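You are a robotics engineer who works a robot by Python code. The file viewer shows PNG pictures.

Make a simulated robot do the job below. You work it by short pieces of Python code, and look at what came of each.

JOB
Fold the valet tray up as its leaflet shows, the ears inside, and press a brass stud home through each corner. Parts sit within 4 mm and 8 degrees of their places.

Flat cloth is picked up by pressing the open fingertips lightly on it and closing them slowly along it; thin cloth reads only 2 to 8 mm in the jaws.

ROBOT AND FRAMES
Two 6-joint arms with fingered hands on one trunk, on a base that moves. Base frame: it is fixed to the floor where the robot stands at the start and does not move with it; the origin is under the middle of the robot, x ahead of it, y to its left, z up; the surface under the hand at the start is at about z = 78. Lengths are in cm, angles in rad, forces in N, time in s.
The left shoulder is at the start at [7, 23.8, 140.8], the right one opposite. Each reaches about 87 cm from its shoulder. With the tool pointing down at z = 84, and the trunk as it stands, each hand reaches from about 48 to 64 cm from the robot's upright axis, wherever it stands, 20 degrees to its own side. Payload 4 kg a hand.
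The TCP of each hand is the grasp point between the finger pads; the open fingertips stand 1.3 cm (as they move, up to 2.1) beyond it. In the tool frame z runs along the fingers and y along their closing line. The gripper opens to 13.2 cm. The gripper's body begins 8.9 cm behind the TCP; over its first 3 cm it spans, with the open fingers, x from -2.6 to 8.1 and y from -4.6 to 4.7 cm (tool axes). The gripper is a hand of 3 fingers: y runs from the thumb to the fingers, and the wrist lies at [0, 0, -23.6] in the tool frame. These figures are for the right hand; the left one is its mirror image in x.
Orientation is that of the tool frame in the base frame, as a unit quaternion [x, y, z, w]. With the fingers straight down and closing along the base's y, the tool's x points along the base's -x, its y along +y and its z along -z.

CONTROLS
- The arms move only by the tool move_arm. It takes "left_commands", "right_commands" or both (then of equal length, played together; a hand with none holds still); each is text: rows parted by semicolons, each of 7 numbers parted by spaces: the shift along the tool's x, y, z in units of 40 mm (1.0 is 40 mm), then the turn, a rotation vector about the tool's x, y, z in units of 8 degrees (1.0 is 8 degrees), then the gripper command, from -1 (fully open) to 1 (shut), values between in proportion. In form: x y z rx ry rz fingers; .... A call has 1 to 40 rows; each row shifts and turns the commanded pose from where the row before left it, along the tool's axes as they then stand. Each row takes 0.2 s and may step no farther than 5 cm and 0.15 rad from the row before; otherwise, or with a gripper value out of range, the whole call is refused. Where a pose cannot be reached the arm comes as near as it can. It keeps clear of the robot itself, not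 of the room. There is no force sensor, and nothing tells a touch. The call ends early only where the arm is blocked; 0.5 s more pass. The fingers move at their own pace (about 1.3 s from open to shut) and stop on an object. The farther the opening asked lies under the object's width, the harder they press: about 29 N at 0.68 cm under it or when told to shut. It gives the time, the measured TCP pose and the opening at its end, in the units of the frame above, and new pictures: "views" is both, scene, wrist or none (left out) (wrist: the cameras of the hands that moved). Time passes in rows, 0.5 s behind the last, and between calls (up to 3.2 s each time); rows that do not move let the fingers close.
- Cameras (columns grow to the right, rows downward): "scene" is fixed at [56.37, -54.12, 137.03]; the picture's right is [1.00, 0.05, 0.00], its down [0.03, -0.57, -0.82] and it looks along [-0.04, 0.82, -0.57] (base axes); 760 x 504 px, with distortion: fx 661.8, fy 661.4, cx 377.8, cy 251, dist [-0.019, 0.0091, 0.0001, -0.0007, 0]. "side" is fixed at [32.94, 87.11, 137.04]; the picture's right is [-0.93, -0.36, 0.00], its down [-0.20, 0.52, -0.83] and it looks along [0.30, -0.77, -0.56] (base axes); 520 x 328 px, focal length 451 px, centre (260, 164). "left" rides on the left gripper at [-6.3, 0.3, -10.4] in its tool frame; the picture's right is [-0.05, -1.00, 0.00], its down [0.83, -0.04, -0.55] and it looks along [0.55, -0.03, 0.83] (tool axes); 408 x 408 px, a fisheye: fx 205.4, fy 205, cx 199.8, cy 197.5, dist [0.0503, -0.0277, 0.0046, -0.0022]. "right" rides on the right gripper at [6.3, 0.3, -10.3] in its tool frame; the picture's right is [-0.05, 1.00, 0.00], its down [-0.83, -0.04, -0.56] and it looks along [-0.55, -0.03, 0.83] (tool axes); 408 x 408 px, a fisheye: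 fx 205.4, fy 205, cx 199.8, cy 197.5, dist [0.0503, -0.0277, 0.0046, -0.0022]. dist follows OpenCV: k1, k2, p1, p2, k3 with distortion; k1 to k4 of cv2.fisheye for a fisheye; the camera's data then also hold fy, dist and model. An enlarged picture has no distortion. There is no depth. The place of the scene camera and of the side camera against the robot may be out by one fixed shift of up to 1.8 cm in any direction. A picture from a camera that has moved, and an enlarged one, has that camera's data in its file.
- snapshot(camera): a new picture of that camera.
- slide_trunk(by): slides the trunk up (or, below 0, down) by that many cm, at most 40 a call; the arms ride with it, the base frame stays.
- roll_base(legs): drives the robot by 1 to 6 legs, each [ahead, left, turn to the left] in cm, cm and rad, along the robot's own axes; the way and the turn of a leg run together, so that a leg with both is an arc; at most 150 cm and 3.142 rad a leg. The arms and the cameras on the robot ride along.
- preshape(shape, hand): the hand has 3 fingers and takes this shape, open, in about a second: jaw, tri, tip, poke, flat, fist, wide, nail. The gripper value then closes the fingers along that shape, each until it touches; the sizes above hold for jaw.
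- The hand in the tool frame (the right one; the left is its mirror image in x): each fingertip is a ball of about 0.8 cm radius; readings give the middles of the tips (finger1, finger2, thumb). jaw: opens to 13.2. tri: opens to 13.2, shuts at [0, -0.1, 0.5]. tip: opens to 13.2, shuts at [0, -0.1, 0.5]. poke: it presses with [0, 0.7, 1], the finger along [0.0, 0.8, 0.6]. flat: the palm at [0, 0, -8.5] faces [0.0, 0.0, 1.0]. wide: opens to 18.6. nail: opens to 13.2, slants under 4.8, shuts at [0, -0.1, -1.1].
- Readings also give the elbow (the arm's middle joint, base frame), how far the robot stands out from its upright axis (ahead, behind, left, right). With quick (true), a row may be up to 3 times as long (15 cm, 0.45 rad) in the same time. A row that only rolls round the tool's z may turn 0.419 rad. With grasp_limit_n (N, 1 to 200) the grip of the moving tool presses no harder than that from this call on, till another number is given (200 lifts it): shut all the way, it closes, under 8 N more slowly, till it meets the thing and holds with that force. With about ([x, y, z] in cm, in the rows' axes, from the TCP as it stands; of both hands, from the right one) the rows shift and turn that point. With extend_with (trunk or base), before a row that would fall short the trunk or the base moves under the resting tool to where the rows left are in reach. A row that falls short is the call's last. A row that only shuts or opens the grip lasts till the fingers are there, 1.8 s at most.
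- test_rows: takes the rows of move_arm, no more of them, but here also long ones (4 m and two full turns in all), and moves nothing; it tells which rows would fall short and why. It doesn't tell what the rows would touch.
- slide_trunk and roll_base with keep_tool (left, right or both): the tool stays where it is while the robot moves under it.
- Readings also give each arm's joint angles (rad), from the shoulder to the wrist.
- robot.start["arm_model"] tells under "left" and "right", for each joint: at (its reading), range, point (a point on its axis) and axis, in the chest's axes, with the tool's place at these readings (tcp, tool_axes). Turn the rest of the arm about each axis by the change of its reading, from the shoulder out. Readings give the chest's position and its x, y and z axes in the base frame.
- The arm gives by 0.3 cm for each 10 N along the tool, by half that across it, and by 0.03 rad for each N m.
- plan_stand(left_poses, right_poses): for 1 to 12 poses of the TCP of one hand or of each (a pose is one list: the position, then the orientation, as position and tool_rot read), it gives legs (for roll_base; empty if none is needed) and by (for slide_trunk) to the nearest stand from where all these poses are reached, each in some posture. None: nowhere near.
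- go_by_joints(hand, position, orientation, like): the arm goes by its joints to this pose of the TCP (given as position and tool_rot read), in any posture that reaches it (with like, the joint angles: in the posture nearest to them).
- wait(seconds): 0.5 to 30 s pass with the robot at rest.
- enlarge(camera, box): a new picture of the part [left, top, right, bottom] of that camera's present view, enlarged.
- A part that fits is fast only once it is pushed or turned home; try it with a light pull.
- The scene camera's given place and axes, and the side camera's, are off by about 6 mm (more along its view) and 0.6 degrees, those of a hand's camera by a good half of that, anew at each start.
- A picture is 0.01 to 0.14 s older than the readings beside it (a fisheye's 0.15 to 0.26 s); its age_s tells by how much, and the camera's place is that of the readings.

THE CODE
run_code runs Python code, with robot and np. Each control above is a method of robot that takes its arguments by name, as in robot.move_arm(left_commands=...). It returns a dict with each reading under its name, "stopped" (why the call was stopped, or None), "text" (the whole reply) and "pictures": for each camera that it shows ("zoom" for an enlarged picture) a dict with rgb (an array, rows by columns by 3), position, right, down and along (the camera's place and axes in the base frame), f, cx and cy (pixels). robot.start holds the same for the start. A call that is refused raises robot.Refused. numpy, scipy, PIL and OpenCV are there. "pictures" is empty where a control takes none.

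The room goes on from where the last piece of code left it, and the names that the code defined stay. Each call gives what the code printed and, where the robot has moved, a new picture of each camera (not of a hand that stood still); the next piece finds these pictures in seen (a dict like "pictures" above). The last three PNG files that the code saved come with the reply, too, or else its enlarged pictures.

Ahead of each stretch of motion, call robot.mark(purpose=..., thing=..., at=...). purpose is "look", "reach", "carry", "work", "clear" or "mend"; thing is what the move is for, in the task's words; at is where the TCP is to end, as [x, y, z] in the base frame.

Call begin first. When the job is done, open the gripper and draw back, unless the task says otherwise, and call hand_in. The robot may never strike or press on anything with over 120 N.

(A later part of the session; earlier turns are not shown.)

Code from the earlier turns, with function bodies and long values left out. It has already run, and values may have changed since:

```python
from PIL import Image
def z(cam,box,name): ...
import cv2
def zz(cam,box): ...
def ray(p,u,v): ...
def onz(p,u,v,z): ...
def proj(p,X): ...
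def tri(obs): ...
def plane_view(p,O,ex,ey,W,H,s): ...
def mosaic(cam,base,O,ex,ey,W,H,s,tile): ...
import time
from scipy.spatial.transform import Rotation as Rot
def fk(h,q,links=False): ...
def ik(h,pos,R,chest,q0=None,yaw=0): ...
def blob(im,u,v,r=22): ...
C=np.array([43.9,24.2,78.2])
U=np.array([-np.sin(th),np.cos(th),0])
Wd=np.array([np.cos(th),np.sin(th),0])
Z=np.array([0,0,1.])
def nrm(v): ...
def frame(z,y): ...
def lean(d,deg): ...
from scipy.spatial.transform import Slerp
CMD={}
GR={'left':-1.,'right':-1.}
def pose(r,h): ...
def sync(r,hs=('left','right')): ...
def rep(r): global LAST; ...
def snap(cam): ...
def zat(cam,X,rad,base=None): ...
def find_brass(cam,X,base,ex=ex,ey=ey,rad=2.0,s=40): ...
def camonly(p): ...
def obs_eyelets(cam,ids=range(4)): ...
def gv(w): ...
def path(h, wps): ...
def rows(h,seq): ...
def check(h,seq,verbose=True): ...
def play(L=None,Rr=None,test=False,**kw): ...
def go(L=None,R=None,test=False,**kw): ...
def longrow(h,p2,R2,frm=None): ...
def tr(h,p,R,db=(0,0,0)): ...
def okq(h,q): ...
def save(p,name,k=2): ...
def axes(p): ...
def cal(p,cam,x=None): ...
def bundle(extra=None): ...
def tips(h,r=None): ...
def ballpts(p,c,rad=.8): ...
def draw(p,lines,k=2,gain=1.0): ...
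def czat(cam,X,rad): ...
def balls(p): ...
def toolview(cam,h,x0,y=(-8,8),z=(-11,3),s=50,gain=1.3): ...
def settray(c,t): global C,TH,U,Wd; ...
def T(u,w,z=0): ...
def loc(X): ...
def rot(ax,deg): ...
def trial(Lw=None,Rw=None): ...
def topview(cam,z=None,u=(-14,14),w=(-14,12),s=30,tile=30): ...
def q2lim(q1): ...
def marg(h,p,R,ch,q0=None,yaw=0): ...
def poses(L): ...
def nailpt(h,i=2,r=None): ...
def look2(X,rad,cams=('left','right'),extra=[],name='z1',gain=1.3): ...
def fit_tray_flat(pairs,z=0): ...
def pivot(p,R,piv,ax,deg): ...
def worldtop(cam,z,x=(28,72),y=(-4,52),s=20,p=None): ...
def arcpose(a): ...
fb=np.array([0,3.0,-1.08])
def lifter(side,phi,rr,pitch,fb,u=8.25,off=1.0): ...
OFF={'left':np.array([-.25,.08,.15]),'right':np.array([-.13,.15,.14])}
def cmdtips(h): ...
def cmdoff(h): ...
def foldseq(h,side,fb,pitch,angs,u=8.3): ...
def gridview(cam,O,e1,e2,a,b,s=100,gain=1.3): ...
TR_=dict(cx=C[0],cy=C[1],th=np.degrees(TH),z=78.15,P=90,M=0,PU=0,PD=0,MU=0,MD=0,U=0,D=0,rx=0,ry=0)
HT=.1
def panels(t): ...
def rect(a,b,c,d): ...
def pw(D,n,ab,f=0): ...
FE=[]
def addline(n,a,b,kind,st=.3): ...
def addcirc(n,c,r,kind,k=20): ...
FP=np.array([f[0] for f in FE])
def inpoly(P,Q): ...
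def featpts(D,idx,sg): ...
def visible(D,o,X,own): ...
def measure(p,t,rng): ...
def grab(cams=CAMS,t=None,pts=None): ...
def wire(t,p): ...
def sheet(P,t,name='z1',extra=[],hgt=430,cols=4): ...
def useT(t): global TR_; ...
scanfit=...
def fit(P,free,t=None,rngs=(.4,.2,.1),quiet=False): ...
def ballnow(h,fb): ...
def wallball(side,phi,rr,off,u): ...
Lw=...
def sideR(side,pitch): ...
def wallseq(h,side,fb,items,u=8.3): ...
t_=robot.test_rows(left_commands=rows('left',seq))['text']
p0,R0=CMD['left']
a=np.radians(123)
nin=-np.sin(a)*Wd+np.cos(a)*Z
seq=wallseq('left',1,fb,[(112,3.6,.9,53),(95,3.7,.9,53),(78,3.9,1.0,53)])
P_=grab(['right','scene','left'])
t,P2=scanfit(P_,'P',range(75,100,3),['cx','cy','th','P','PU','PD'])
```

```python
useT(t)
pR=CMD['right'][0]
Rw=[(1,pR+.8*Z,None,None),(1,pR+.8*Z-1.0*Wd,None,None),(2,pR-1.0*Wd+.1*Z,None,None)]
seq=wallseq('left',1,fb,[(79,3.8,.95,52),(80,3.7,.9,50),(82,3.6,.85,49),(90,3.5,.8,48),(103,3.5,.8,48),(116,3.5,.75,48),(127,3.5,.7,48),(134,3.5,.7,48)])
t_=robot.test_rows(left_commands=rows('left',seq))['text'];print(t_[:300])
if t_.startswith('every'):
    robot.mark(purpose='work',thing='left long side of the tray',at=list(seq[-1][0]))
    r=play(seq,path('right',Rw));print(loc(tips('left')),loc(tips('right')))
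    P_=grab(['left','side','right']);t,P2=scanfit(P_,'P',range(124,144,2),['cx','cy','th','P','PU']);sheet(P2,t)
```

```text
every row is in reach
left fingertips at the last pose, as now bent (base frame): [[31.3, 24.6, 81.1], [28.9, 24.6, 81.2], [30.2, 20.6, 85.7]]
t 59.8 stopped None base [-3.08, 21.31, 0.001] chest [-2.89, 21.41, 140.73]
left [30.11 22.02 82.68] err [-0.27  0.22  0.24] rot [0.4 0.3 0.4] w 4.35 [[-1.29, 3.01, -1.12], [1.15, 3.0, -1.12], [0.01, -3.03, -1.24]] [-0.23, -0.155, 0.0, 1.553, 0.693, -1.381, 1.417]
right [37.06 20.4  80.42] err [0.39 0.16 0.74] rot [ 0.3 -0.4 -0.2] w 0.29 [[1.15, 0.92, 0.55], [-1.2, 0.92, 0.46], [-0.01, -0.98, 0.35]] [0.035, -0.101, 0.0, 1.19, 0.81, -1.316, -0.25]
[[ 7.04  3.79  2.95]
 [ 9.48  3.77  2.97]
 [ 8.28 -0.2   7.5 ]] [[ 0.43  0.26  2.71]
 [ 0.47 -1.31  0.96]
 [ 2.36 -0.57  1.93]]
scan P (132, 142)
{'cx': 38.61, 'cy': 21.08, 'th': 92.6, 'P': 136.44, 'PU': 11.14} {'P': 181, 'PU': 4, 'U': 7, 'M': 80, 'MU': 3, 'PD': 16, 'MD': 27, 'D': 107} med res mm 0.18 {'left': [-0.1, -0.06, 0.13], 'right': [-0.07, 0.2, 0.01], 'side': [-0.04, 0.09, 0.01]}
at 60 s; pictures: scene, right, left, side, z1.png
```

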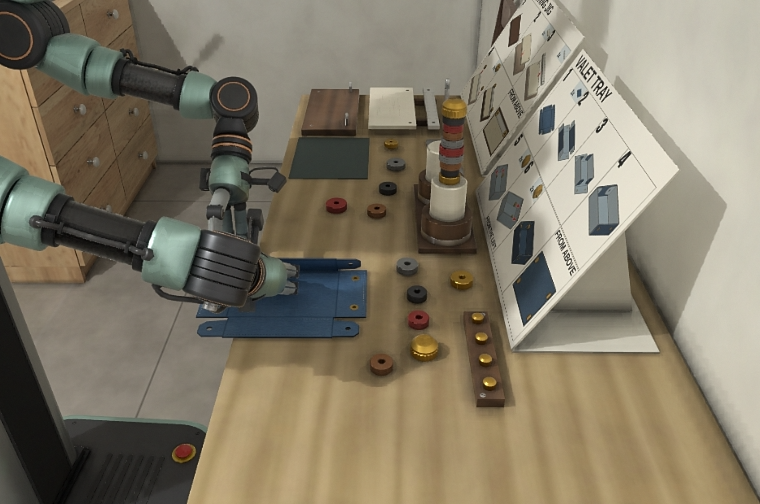

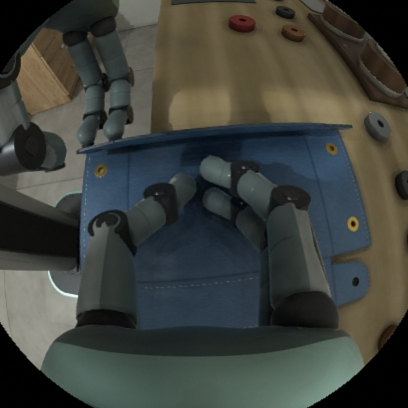

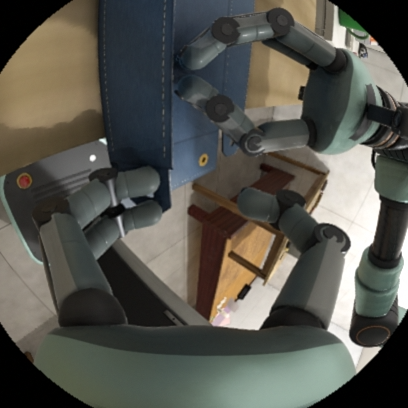

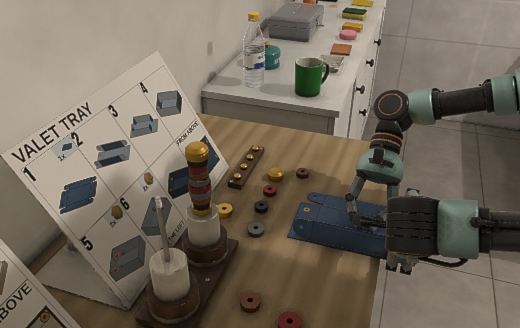

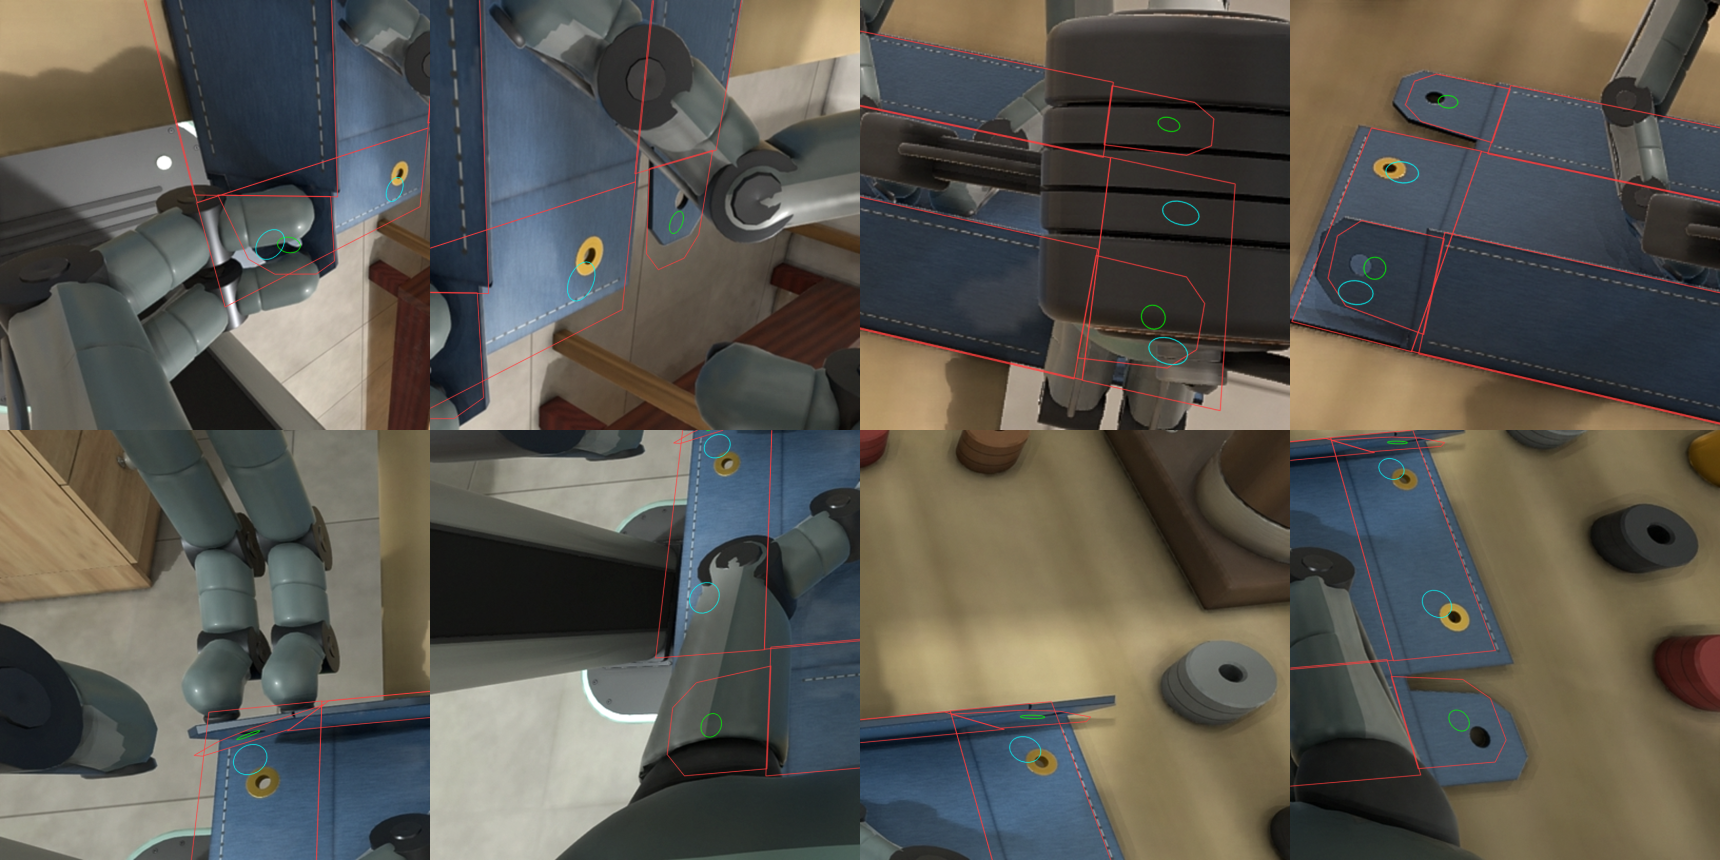

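```python
settray(C+np.array([.7,-.6,0]),TH)
fit_tray_flat([('side',[3]),('left',[2]),('scene',[1,3]),('right',[0,1,3])])
t1=dict(TR_);t1.update(cx=C[0],cy=C[1],th=np.degrees(TH),PU=5)
t,P2=scanfit(P_,'P',range(114,140,2),['cx','cy','th','P','PU','PD'],t1);sheet(P2,t);useT(t);print(loc(tips('left')),loc(tips('right')))
```

```text
side 3 [-10.05  -3.29   0.  ]
left 2 [ 9.82 -3.76  0.  ]
scene 1 [-9.88  3.55  0.  ]
scene 3 [-10.08  -3.25   0.  ]
right 0 [10.    2.88  0.  ]
right 1 [-10.01   3.46   0.  ]
right 3 [-10.21  -3.33   0.  ]
[39.177 20.532  1.623] 0.08
scan P (246, 116)
{'cx': 39.14, 'cy': 20.57, 'th': 93.12, 'P': 120.24, 'PU': 2.64, 'PD': 2.01} {'P': 211, 'PU': 27, 'U': 252, 'M': 155, 'MU': 31, 'PD': 10, 'MD': 107, 'D': 288} med res mm 0.08 {'left': [0.07, -0.01, -0.0], 'right': [-0.12, -0.1, 0.02], 'side': [-0.02, -0.01, 0.02]}
[[ 7.6   4.76  2.95]
 [10.04  4.81  2.97]
 [ 8.96  0.81  7.5 ]] [[ 1.1   1.04  2.71]
 [ 1.19 -0.53  0.96]
 [ 3.05  0.27  1.93]]
at 60 s; pictures: z1.png
```

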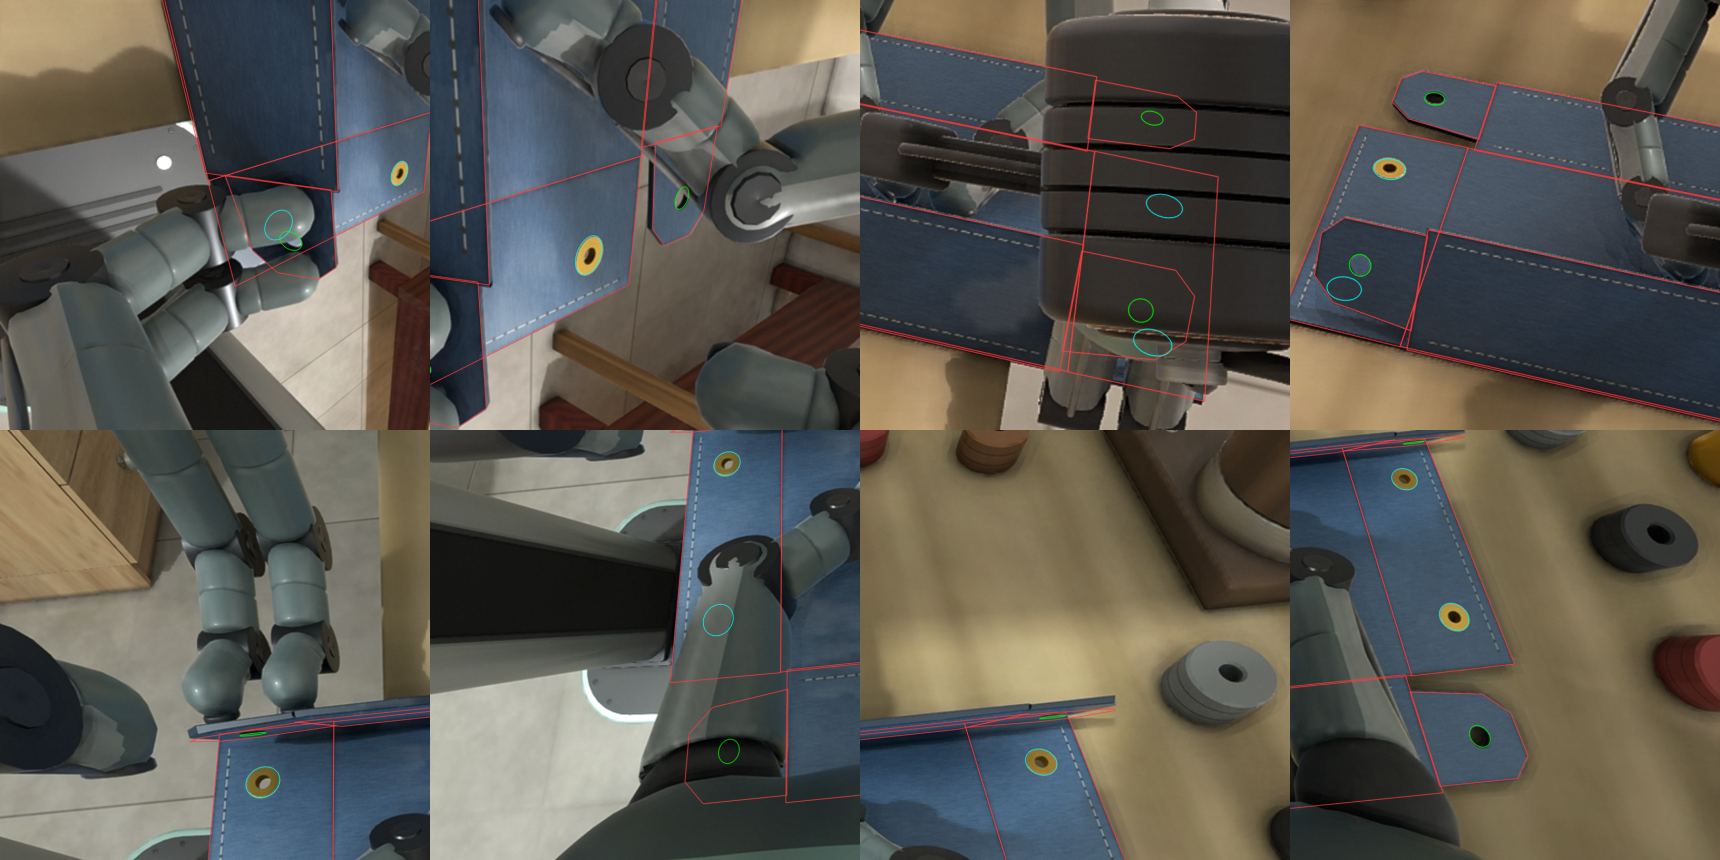

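```python
p0,R0=CMD['left'];H=T(0,5.5,-.1)
b0=tips('left')[:2].mean(0)
def arcmove(b0,H,ax,deg): return H+rot(ax,deg)@(b0-H)-b0
ax=np.cross(Wd,Z)
Lw=[(2,p0+arcmove(b0,H,ax,9)-.4*U,None,None),(2,p0+arcmove(b0,H,ax,17)-.7*U,None,None)]
if not trial(Lw):
    Rn=sideR(1,51);Lw=[(n,p+R0@fb-Rn@fb,Rn,None) for n,p,_,_ in Lw]
if trial(Lw):
    robot.mark(purpose='work',thing='left long side of the tray',at=list(Lw[-1][1]))
    r=go(Lw);print(loc(tips('left')),loc(tips('right')))
    P_=grab(['left','side','right']);t,P2=scanfit(P_,'P',range(128,146,2),['cx','cy','th','P','PU']);sheet(P2,t)
```

```text
t 61.1 stopped None base [-3.09, 21.31, 0.001] chest [-3.03, 21.36, 140.65]
left [30.83 21.15 82.3 ] err [-0.3   0.17  0.2 ] rot [0.3 0.6 0.5] w 4.28 [[-1.18, 2.88, -1.13], [1.15, 3.0, -1.12], [0.01, -3.03, -1.24]] [-0.204, -0.173, 0.0, 1.513, 0.677, -1.367, 1.415]
right [36.92 20.24 80.36] err [ 0.25 -0.    0.68] rot [ 0.1 -0.3 -0.1] w 0.26 [[1.15, 0.92, 0.55], [-1.24, 0.7, 0.4], [-0.01, -0.98, 0.35]] [0.035, -0.101, 0.0, 1.189, 0.808, -1.316, -0.246]
[[ 7.04  3.78  2.67]
 [ 9.37  3.9   2.6 ]
 [ 8.27 -0.1   7.12]] [[ 1.25  0.89  2.64]
 [ 1.56 -0.74  0.91]
 [ 3.2   0.11  1.87]]
scan P (126, 140)
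{'cx': 39.25, 'cy': 20.22, 'th': 92.7, 'P': 135.62, 'PU': -0.79} {'P': 275, 'PU': 38, 'MU': 9, 'U': 41, 'M': 141, 'PD': 22, 'MD': 32, 'D': 108} med res mm 0.19 {'left': [0.02, 0.29, 0.06], 'right': [-0.03, 0.03, -0.15], 'side': [-0.07, 0.06, 0.06]}
at 61 s; pictures: scene, left, side, z1.png
```

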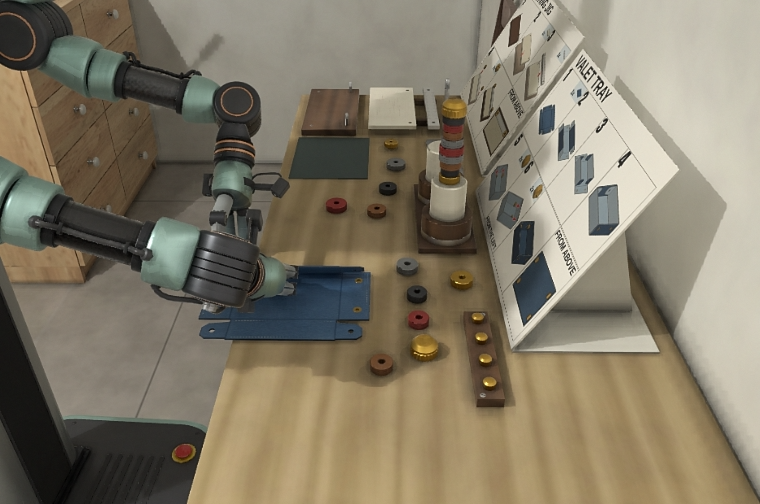

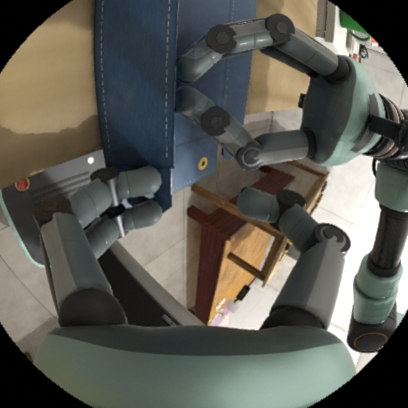

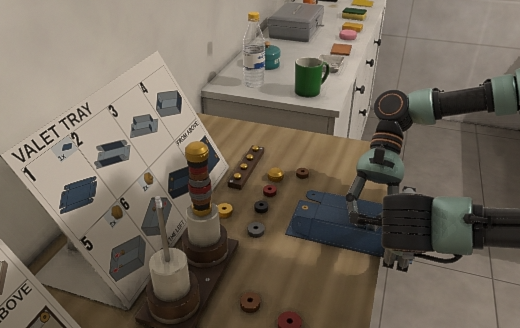

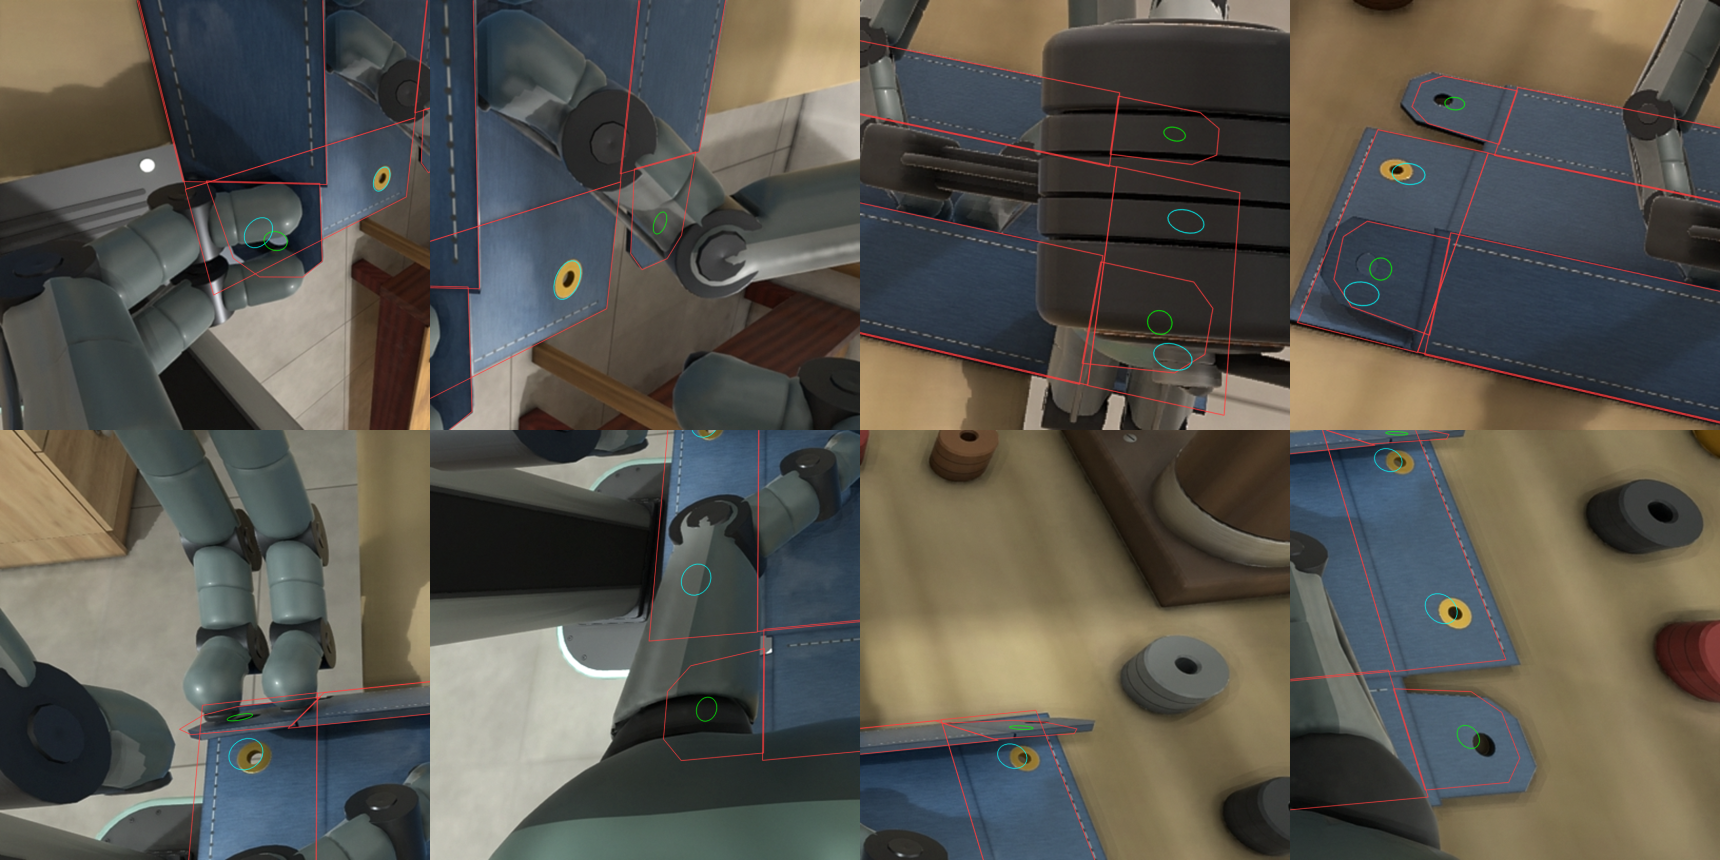

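```python
from scipy.optimize import minimize
def prep(p):
    if 'dt' in p: return
    im=cv2.GaussianBlur(p['rgb'].astype(np.float32),(0,0),1.0);blue=(im[...,2]-im[...,0])/(im.sum(2)+20)
    m=(blue>.075).astype(np.uint8);m=cv2.morphologyEx(m,cv2.MORPH_OPEN,np.ones((3,3)))
    near=cv2.dilate(m,np.ones((7,7)))>0
    e=(cv2.Canny(im[...,0].astype(np.uint8),14,30)|cv2.Canny(im[...,2].astype(np.uint8),14,30))>0
    p['dt']=cv2.distanceTransform((~(e&near)).astype(np.uint8),cv2.DIST_L2,3)
def coarse(P,spread,t=None,iters=7,n=120,seed=0):
    t=dict(t or TR_);keys=list(spread);mu=np.array([t[k] for k in keys],float);sd=np.array([spread[k] for k in keys],float);rs=np.random.RandomState(seed)
    for p in P: prep(p)
    for it in range(iters):
        t.update(zip(keys,mu));D=panels(t);V=[];idx=np.arange(len(FE));nn=np.array([D[n_][3] for n_ in FP]);X,_=featpts(D,idx,np.zeros(len(idx)))
        for p in P:
            o=p['position'];cs=((o-X)*nn).sum(1)/np.linalg.norm(o-X,axis=1);q=proj(p,X);Hh,Ww=p['dt'].shape
            ok=visible(D,o,X,FP)&(abs(cs)>.15)&((X-o)@p['along']>1)&(q[:,0]>0)&(q[:,0]<Ww)&(q[:,1]>0)&(q[:,1]<Hh)
            V.append((np.where(ok)[0],np.sign(cs[ok]),p['f']/((X[ok]-o)@p['along'])))
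        cap=np.interp(it,[0,iters-1],[.3,.12])
        def score(x):
            tt=dict(t);tt.update(zip(keys,x));D=panels(tt);X0,_=featpts(D,idx,np.zeros(len(idx)));s=0
            for p,(k,sg,scl) in zip(P,V):
                if len(k)==0: continue
                Y=X0[k]+HT*sg[:,None]*nn[k]-p['position'];zc=np.maximum(Y@p['along'],.1)
                u_=(p['f']*(Y@p['right'])/zc+p['cx']);v_=(p['f']*(Y@p['down'])/zc+p['cy']);Hh,Ww=p['dt'].shape
                d=p['dt'][np.clip(v_,0,Hh-1).astype(int),np.clip(u_,0,Ww-1).astype(int)]/scl
                s+=np.minimum(d,cap).sum()
            return s
        Xs=mu+sd*rs.randn(n,len(keys));Xs[0]=mu;S=np.array([score(x) for x in Xs]);el=Xs[np.argsort(S)[:10]]
        mu=el[:4].mean(0);sd=np.maximum(el.std(0)*1.1,sd*.4)
    t.update(zip(keys,mu));return t
def track(cams,spread,free=None,t=None,name='z1',pts=None,show=True,set_=True):
    global P_,P2
    P_=grab(cams,t,pts);t=coarse(P_,spread,t);t,P2=fit(P_,free or list(spread),t,rngs=(.25,.12))
    if show: sheet(P2,t,name)
    if set_: useT(t)
    return t
t0_=time.time()
t1=dict(TR_);t1.update(P=132)
t=track(['left','side','right','scene'],dict(cx=.5,cy=.5,th=1.5,P=6),['cx','cy','th','P','PU','PD'],t1);print(time.time()-t0_);print(loc(tips('left')),loc(tips('right')))
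```

```text
{'cx': 39.62, 'cy': 20.11, 'th': 92.57, 'P': 131.55, 'PU': 3.0, 'PD': 1.03} {'P': 296, 'PU': 20, 'MU': 45, 'U': 230, 'M': 234, 'PD': 66, 'MD': 132, 'D': 408} med res mm 0.12 {'left': [0.06, 0.01, -0.02], 'right': [-0.01, -0.02, -0.02], 'scene': [-0.0, 0.03, -0.0], 'side': [-0.01, 0.04, 0.01]}
18.420703649520874
[[7.53 4.2  2.67]
 [9.86 4.3  2.6 ]
 [8.73 0.31 7.12]] [[ 1.71  1.36  2.64]
 [ 2.01 -0.27  0.91]
 [ 3.65  0.57  1.87]]
at 61 s; pictures: z1.png
```

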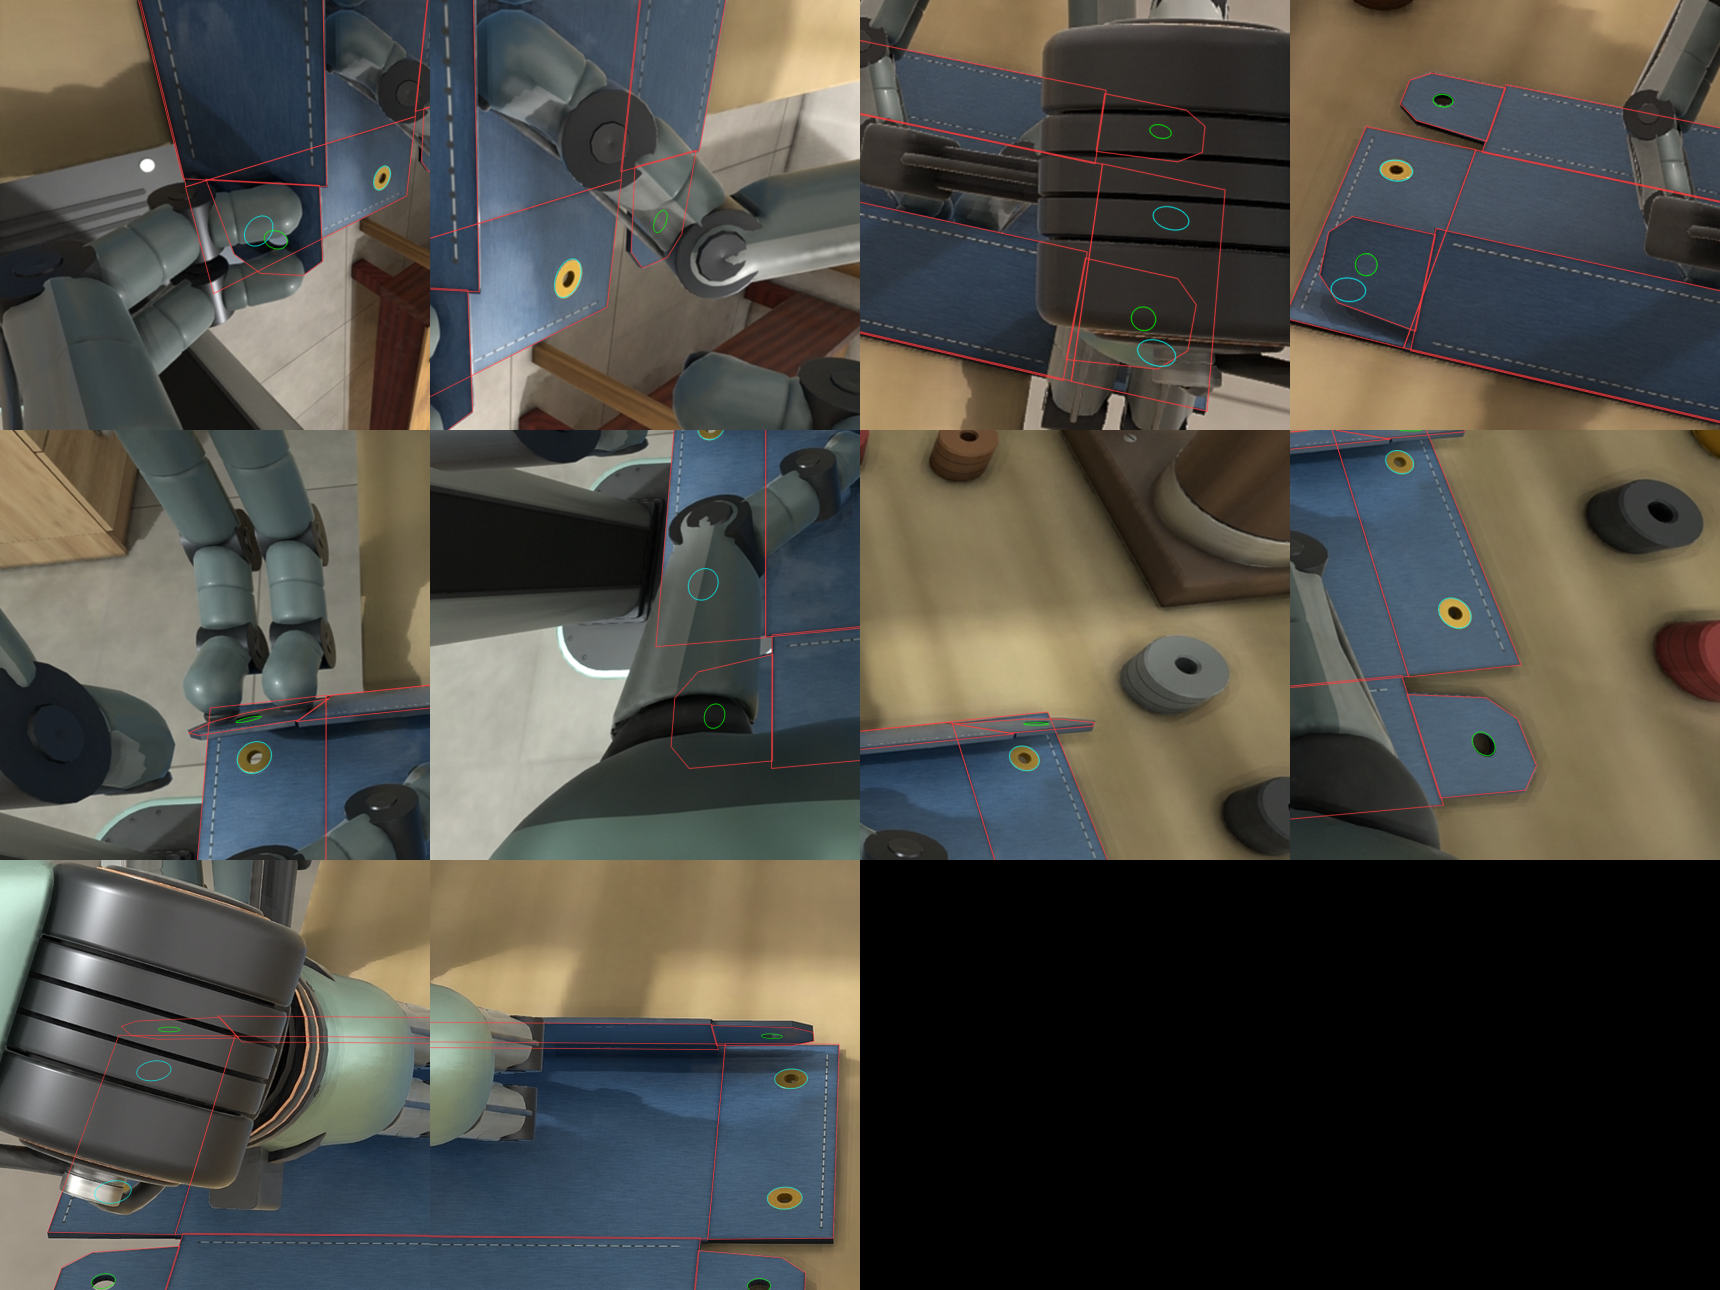

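```python
t2=dict(TR_);t2['P']=138.6
ims=[]
for c in('left','right'):
    p=czat(c,T(1.7,2.2,2.6),2.5);ims.append(draw(p,wire(t2,p)+balls(p),gain=1.3))
Image.fromarray(np.hstack(ims)).save('z1.png')
print(cmdoff('right'),cmdoff('left'))
```

```text
(array([-0.18,  0.08,  0.19]), array([ 0.44, -0.08,  0.49])) (array([-0.26, -0.01,  0.2 ]), array([-0.04,  0.18,  0.02]))
at 61 s; pictures: scene, side, z1.png
```

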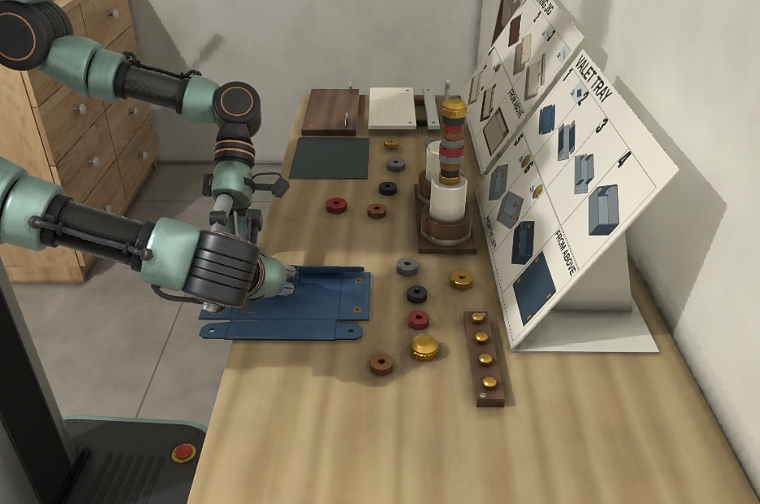

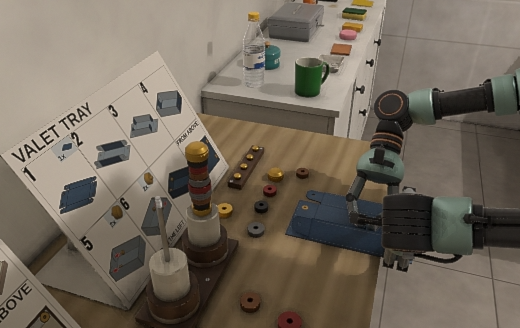

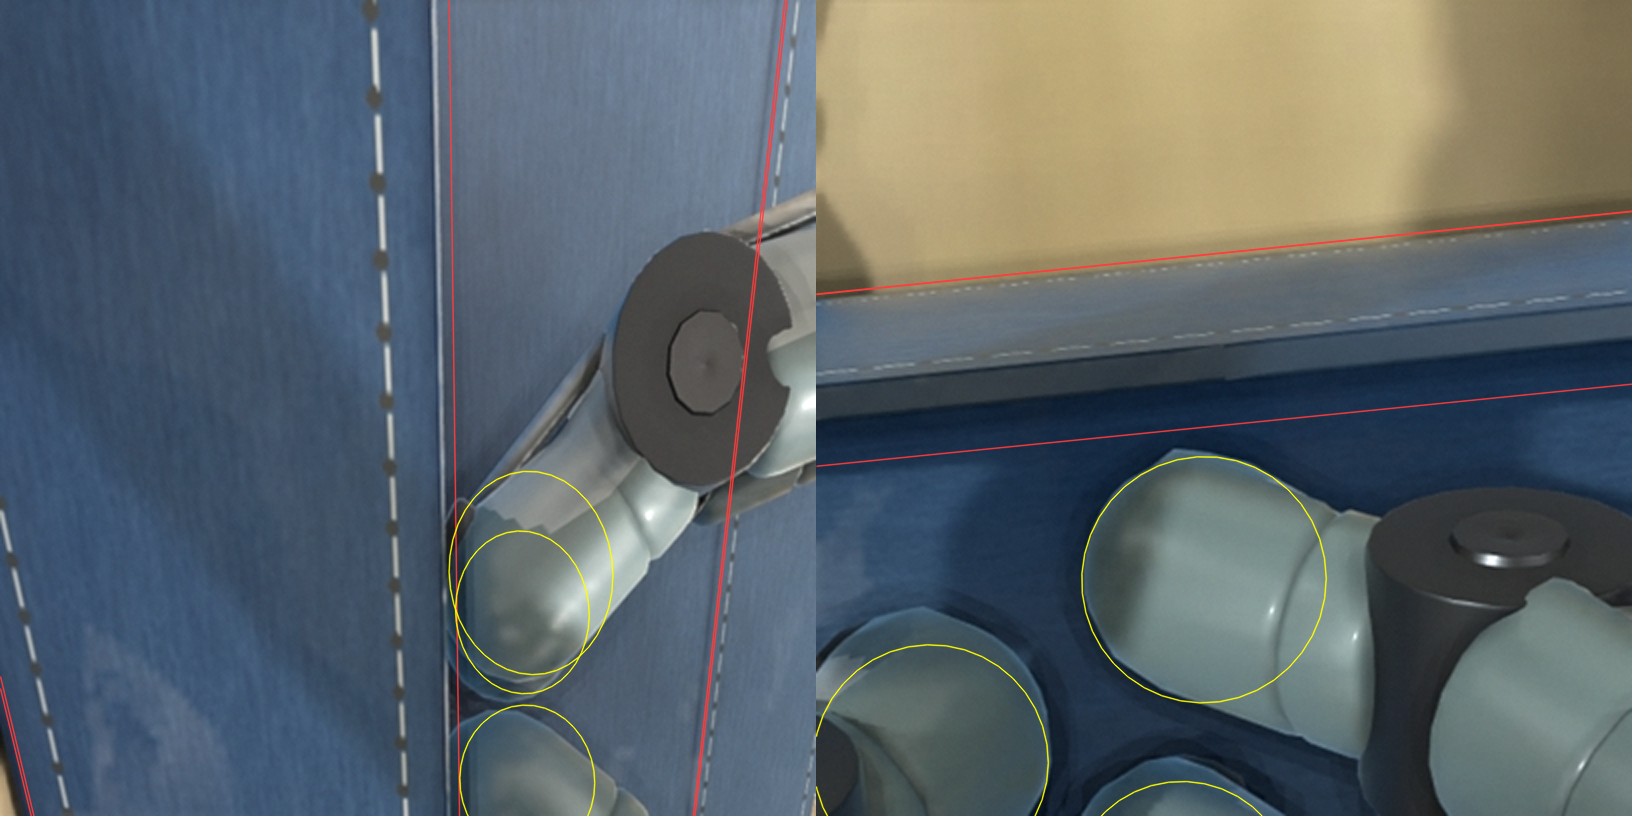

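```python
p0,R0=CMD['left'];H=T(0,5.5,-.1);b0=tips('left')[:2].mean(0);ax=np.cross(Wd,Z)
d=arcmove(b0,H,ax,7.5)-.08*Z;print(d)
Rn=sideR(1,50)
Lw=[(1,None,None,None),(3,p0+d+R0@fb-Rn@fb,Rn,None)]
Rw=[(1,CMD['right'][0]-.15*Z,None,None),(3,None,None,None)]
if trial(Lw,Rw):
    robot.mark(purpose='work',thing='left long side of the tray',at=list(Lw[-1][1]))
    r=go(Lw,Rw)
    t1=dict(TR_);t1.update(P=137)
    t=track(['left','side','right','scene'],dict(cx=.2,cy=.3,th=1,P=4),['cx','cy','th','P','PU','PD'],t1);print(loc(tips('left')),loc(tips('right')))
```

```text
[ 0.01556023 -0.3460245  -0.26668515]
t 62.4 stopped None base [-3.08, 21.31, 0.001] chest [-3.2, 21.29, 140.65]
left [30.82 20.78 82.08] err [-0.38  0.09  0.15] rot [0.7 0.5 0.6] w 4.31 [[-1.19, 3.06, -1.04], [1.15, 3.0, -1.12], [0.01, -3.03, -1.24]] [-0.204, -0.166, 0.0, 1.491, 0.719, -1.339, 1.405]
right [36.91 20.14 80.21] err [ 0.24 -0.1   0.68] rot [ 0.4 -0.2  0. ] w 0.3 [[1.29, 0.99, 0.51], [-1.19, 0.79, 0.44], [-0.01, -0.98, 0.35]] [0.035, -0.099, 0.0, 1.185, 0.812, -1.316, -0.25]
{'cx': 39.63, 'cy': 20.14, 'th': 92.63, 'P': 140.17, 'PU': 3.88, 'PD': 2.05} {'P': 273, 'PU': 31, 'M': 236, 'MU': 63, 'U': 195, 'PD': 52, 'MD': 140, 'D': 388} med res mm 0.13 {'left': [0.09, 0.06, 0.08], 'right': [0.03, -0.0, 0.06], 'scene': [0.01, -0.01, 0.03], 'side': [-0.01, 0.03, 0.04]}
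[[7.62 3.84 2.18]
 [9.96 3.83 2.29]
 [8.74 0.01 6.94]] [[ 1.67  1.29  2.63]
 [ 1.94 -0.34  0.77]
 [ 3.68  0.44  1.73]]
at 62 s; pictures: scene, left, side, z1.png
```

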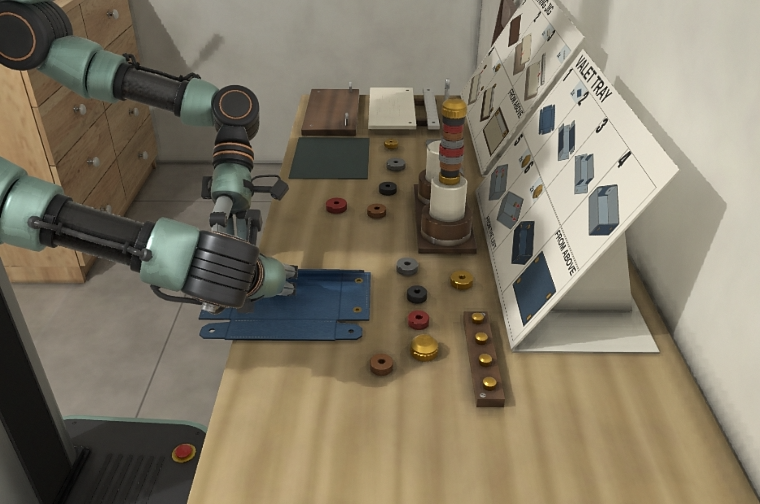

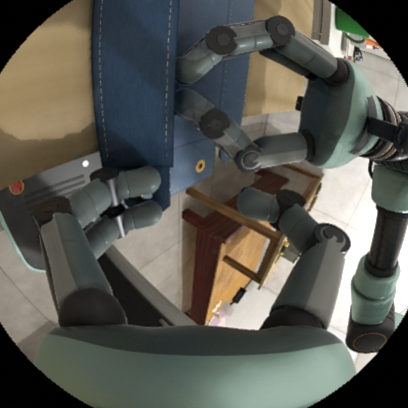

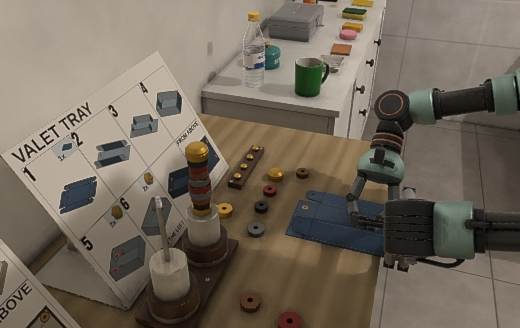

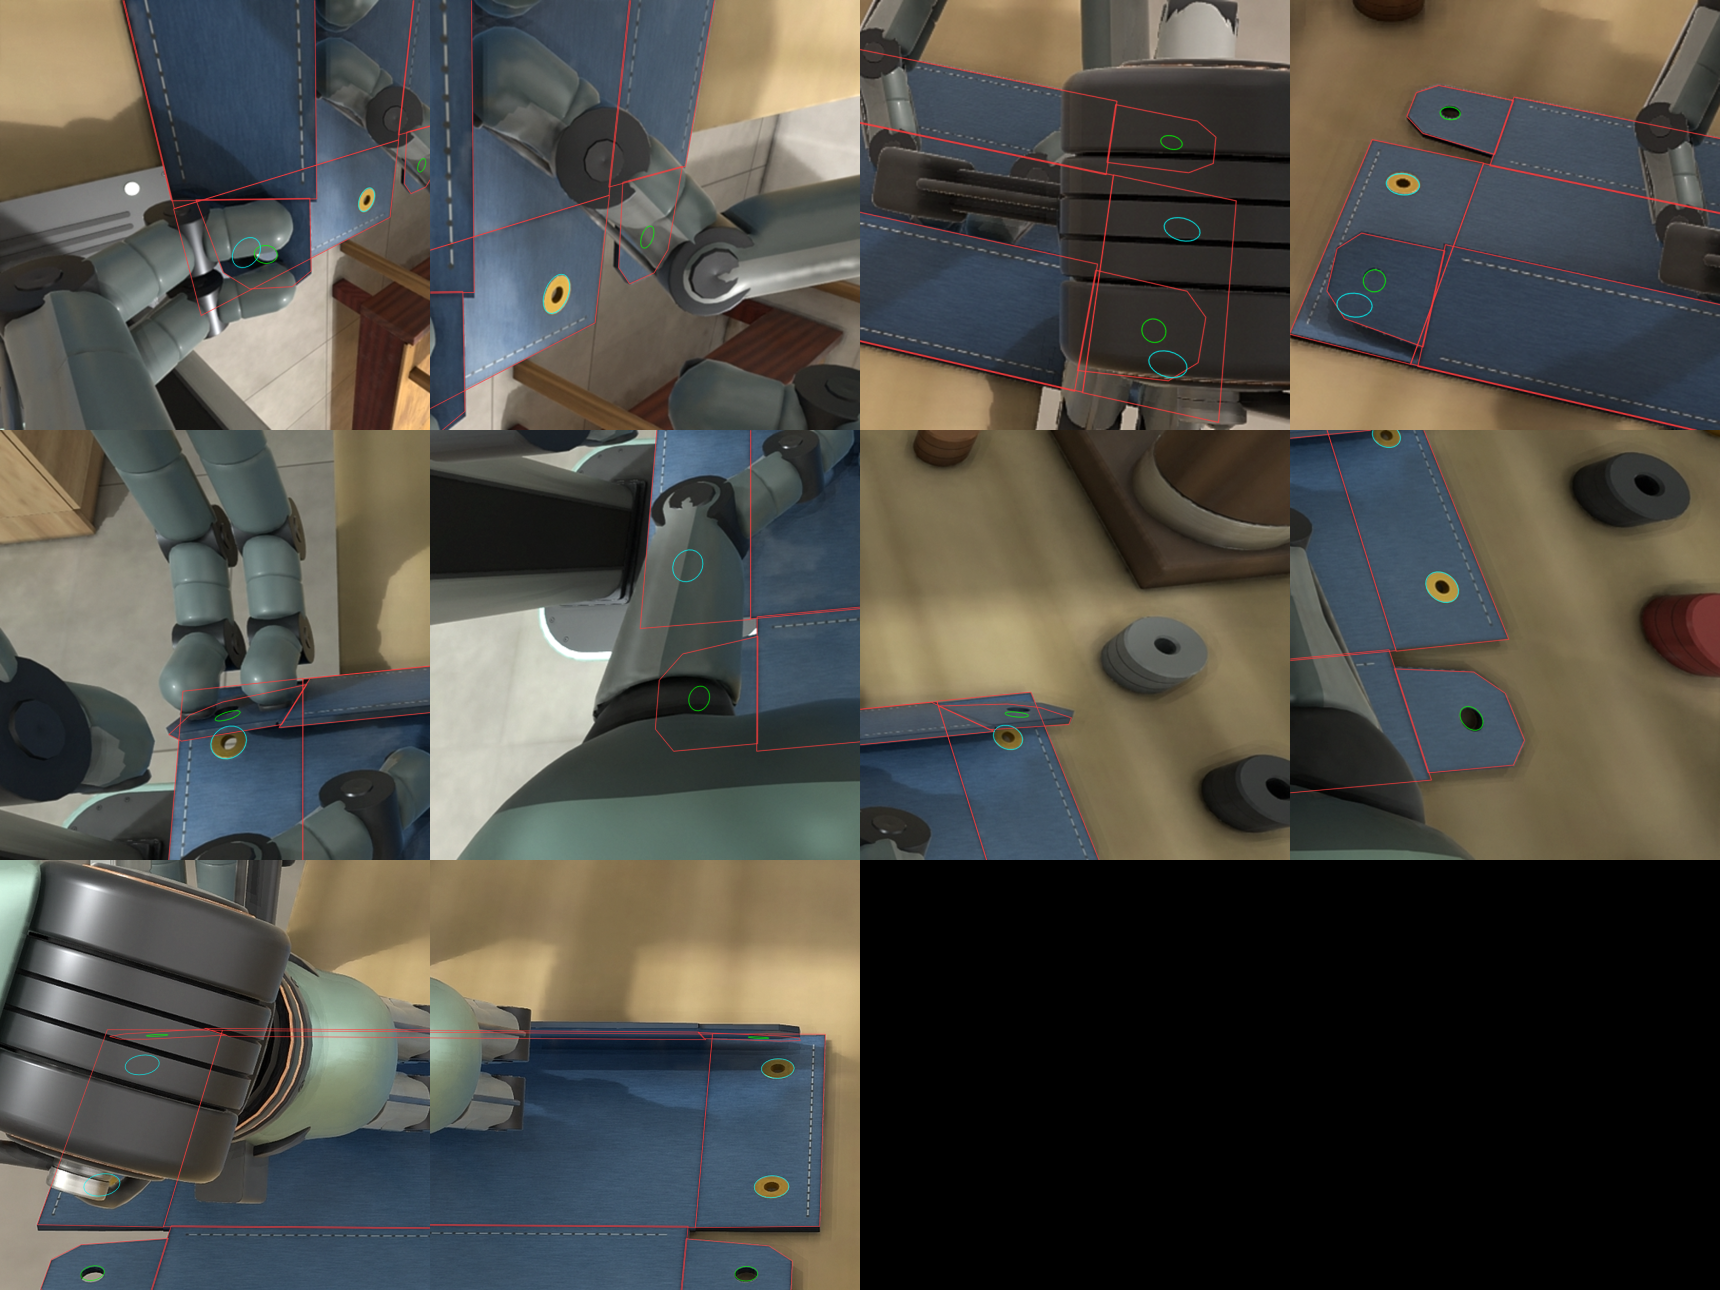

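```python
OFF['left']=cmdoff('left')[0];OFF['right']=cmdoff('right')[0]
seq=wallseq('left',1,fb,[(122,3.4,.9,50),(102,3.7,1.0,50),(82,4.3,1.3,50)],u=8.7)
robot.mark(purpose='clear',thing='left long side of the tray',at=list(seq[-1][0]))
r=play(seq)
fbR=np.array([0,2.25,.5])
RhL=frame(lean(Wd,43),-U);fL=np.array([1.2,.85,-1.08])
print(RhL.round(2))
pHL=T(4.0,.85,.9)-RhL@fL-OFF['left']
RSr=sideR(-1,44);pSr=wallball(-1,0,5.3,1.3,8.85)-RSr@fbR-OFF['right']
pL,RL=CMD['left'];pR,RR=CMD['right']
Rw=[(2,pR+1.6*Z,None,None),(7,T(6,-7,5),rot(Z,-45)@frame(lean(-Wd,47),-U) if False else Slerp([0,1],Rot.from_matrix([RR,RSr]))(.55).as_matrix(),None),(6,pSr+2.2*Z-.3*Wd,RSr,gv(3)),(3,pSr,None,None)]
RhL2=frame(lean(Wd,50),-U)
Lw=[(3,pL+3.5*Z,None,None),(12,pHL+5.5*Z+2.5*Wd,RhL2,.9),(3,None,None,None)]
check('left',path('left',Lw));check('right',path('right',Rw))
if trial(Lw,Rw):
    robot.mark(purpose='reach',thing='right long side of the tray',at=list(pSr))
    r=go(Lw,Rw)
    r=robot.roll_base(legs=[[0,-3.0,0]],keep_tool='both');rep(r)
    t1=dict(TR_);t1.update(P=91)
    t=track(['left','side','right','scene'],dict(cx=.2,cy=.3,th=1,P=4),['cx','cy','th','P','PU','PD','M'],t1);print(loc(tips('left')),loc(tips('right')))
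```

```text
t 63.5 stopped None base [-3.08, 21.3, 0.001] chest [-2.86, 21.29, 140.7]
left [30.78 24.3  83.7 ] err [-0.21 -0.11  0.05] rot [0.4 0.4 0.4] w 4.31 [[-1.24, 3.05, -1.07], [1.15, 3.0, -1.12], [0.01, -3.03, -1.24]] [-0.227, -0.075, 0.0, 1.578, 0.806, -1.391, 1.442]
right [36.89 20.13 80.23] err [ 0.22 -0.11  0.7 ] rot [ 0.2 -0.2 -0.1] w 0.28 [[1.29, 0.99, 0.51], [-1.26, 0.76, 0.55], [-0.01, -0.98, 0.35]] [0.035, -0.099, 0.0, 1.189, 0.812, -1.319, -0.248]
[[-0.03  1.    0.03]
 [ 0.73  0.05 -0.68]
 [-0.68 -0.   -0.73]]
left ik err 0.00 margin (np.float64(0.27), 17) jump 0.14 end [-0.09 -0.14  1.46  0.75 -1.4  -0.12]
right ik err 0.00 margin (np.float64(0.3), 1) jump 0.14 end [-0.11  0.09  1.35  0.88 -1.38  1.29]
t 68.0 stopped None base [-3.08, 21.31, 0.001] chest [-2.78, 21.16, 140.72]
left [34.63 21.6  84.7 ] err [-0.34 -0.09  0.2 ] rot [0.5 0.4 0.1] w 0.64 [[-1.23, 1.11, -1.12], [1.2, 1.07, -1.06], [0.01, -1.31, -1.26]] [-0.115, -0.14, 0.0, 1.496, 0.738, -1.401, -0.101]
right [31.28 10.06 78.84] err [-0.11 -0.12  0.2 ] rot [0.  0.2 0.2] w 2.93 [[1.11, 2.34, 0.49], [-1.23, 2.31, 0.59], [0.03, -2.44, 0.26]] [-0.122, 0.089, 0.0, 1.372, 0.874, -1.389, 1.299]
t 69.5 stopped None base [-2.8, 18.14, -0.004] chest [-2.81, 18.35, 140.73]
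left [34.73 21.77 84.66] err [-0.24  0.08  0.16] rot [0.4 0.3 0.2] w 0.64 [[-1.23, 1.11, -1.12], [1.2, 1.07, -1.06], [0.01, -1.31, -1.26]] [-0.117, -0.059, 0.0, 1.508, 0.819, -1.414, -0.098]
right [31.28 10.3  78.92] err [-0.11  0.12  0.28] rot [-0.1  0.1  0.1] w 2.93 [[1.11, 2.34, 0.49], [-1.23, 2.31, 0.59], [0.03, -2.44, 0.26]] [-0.124, 0.014, 0.0, 1.379, 0.799, -1.382, 1.312]
{'cx': 39.96, 'cy': 20.22, 'th': 92.42, 'P': 97.95, 'PU': 1.76, 'PD': 0.47, 'M': 1.84} {'U': 379, 'M': 213, 'MU': 69, 'D': 425, 'MD': 142, 'P': 350, 'PU': 159, 'PD': 55} med res mm 0.14 {'left': [0.12, -0.02, 0.02], 'right': [-0.1, -0.08, 0.02], 'scene': [-0.0, 0.11, 0.03], 'side': [-0.02, -0.04, -0.04]}
[[4.04 1.83 8.07]
 [4.1  3.36 6.18]
 [6.47 2.73 7.23]] [[  7.98 -10.88  -1.31]
 [ 10.32 -10.81  -1.36]
 [  9.07  -7.61   2.18]]
at 70 s; pictures: scene, right, left, side, z1.png
```

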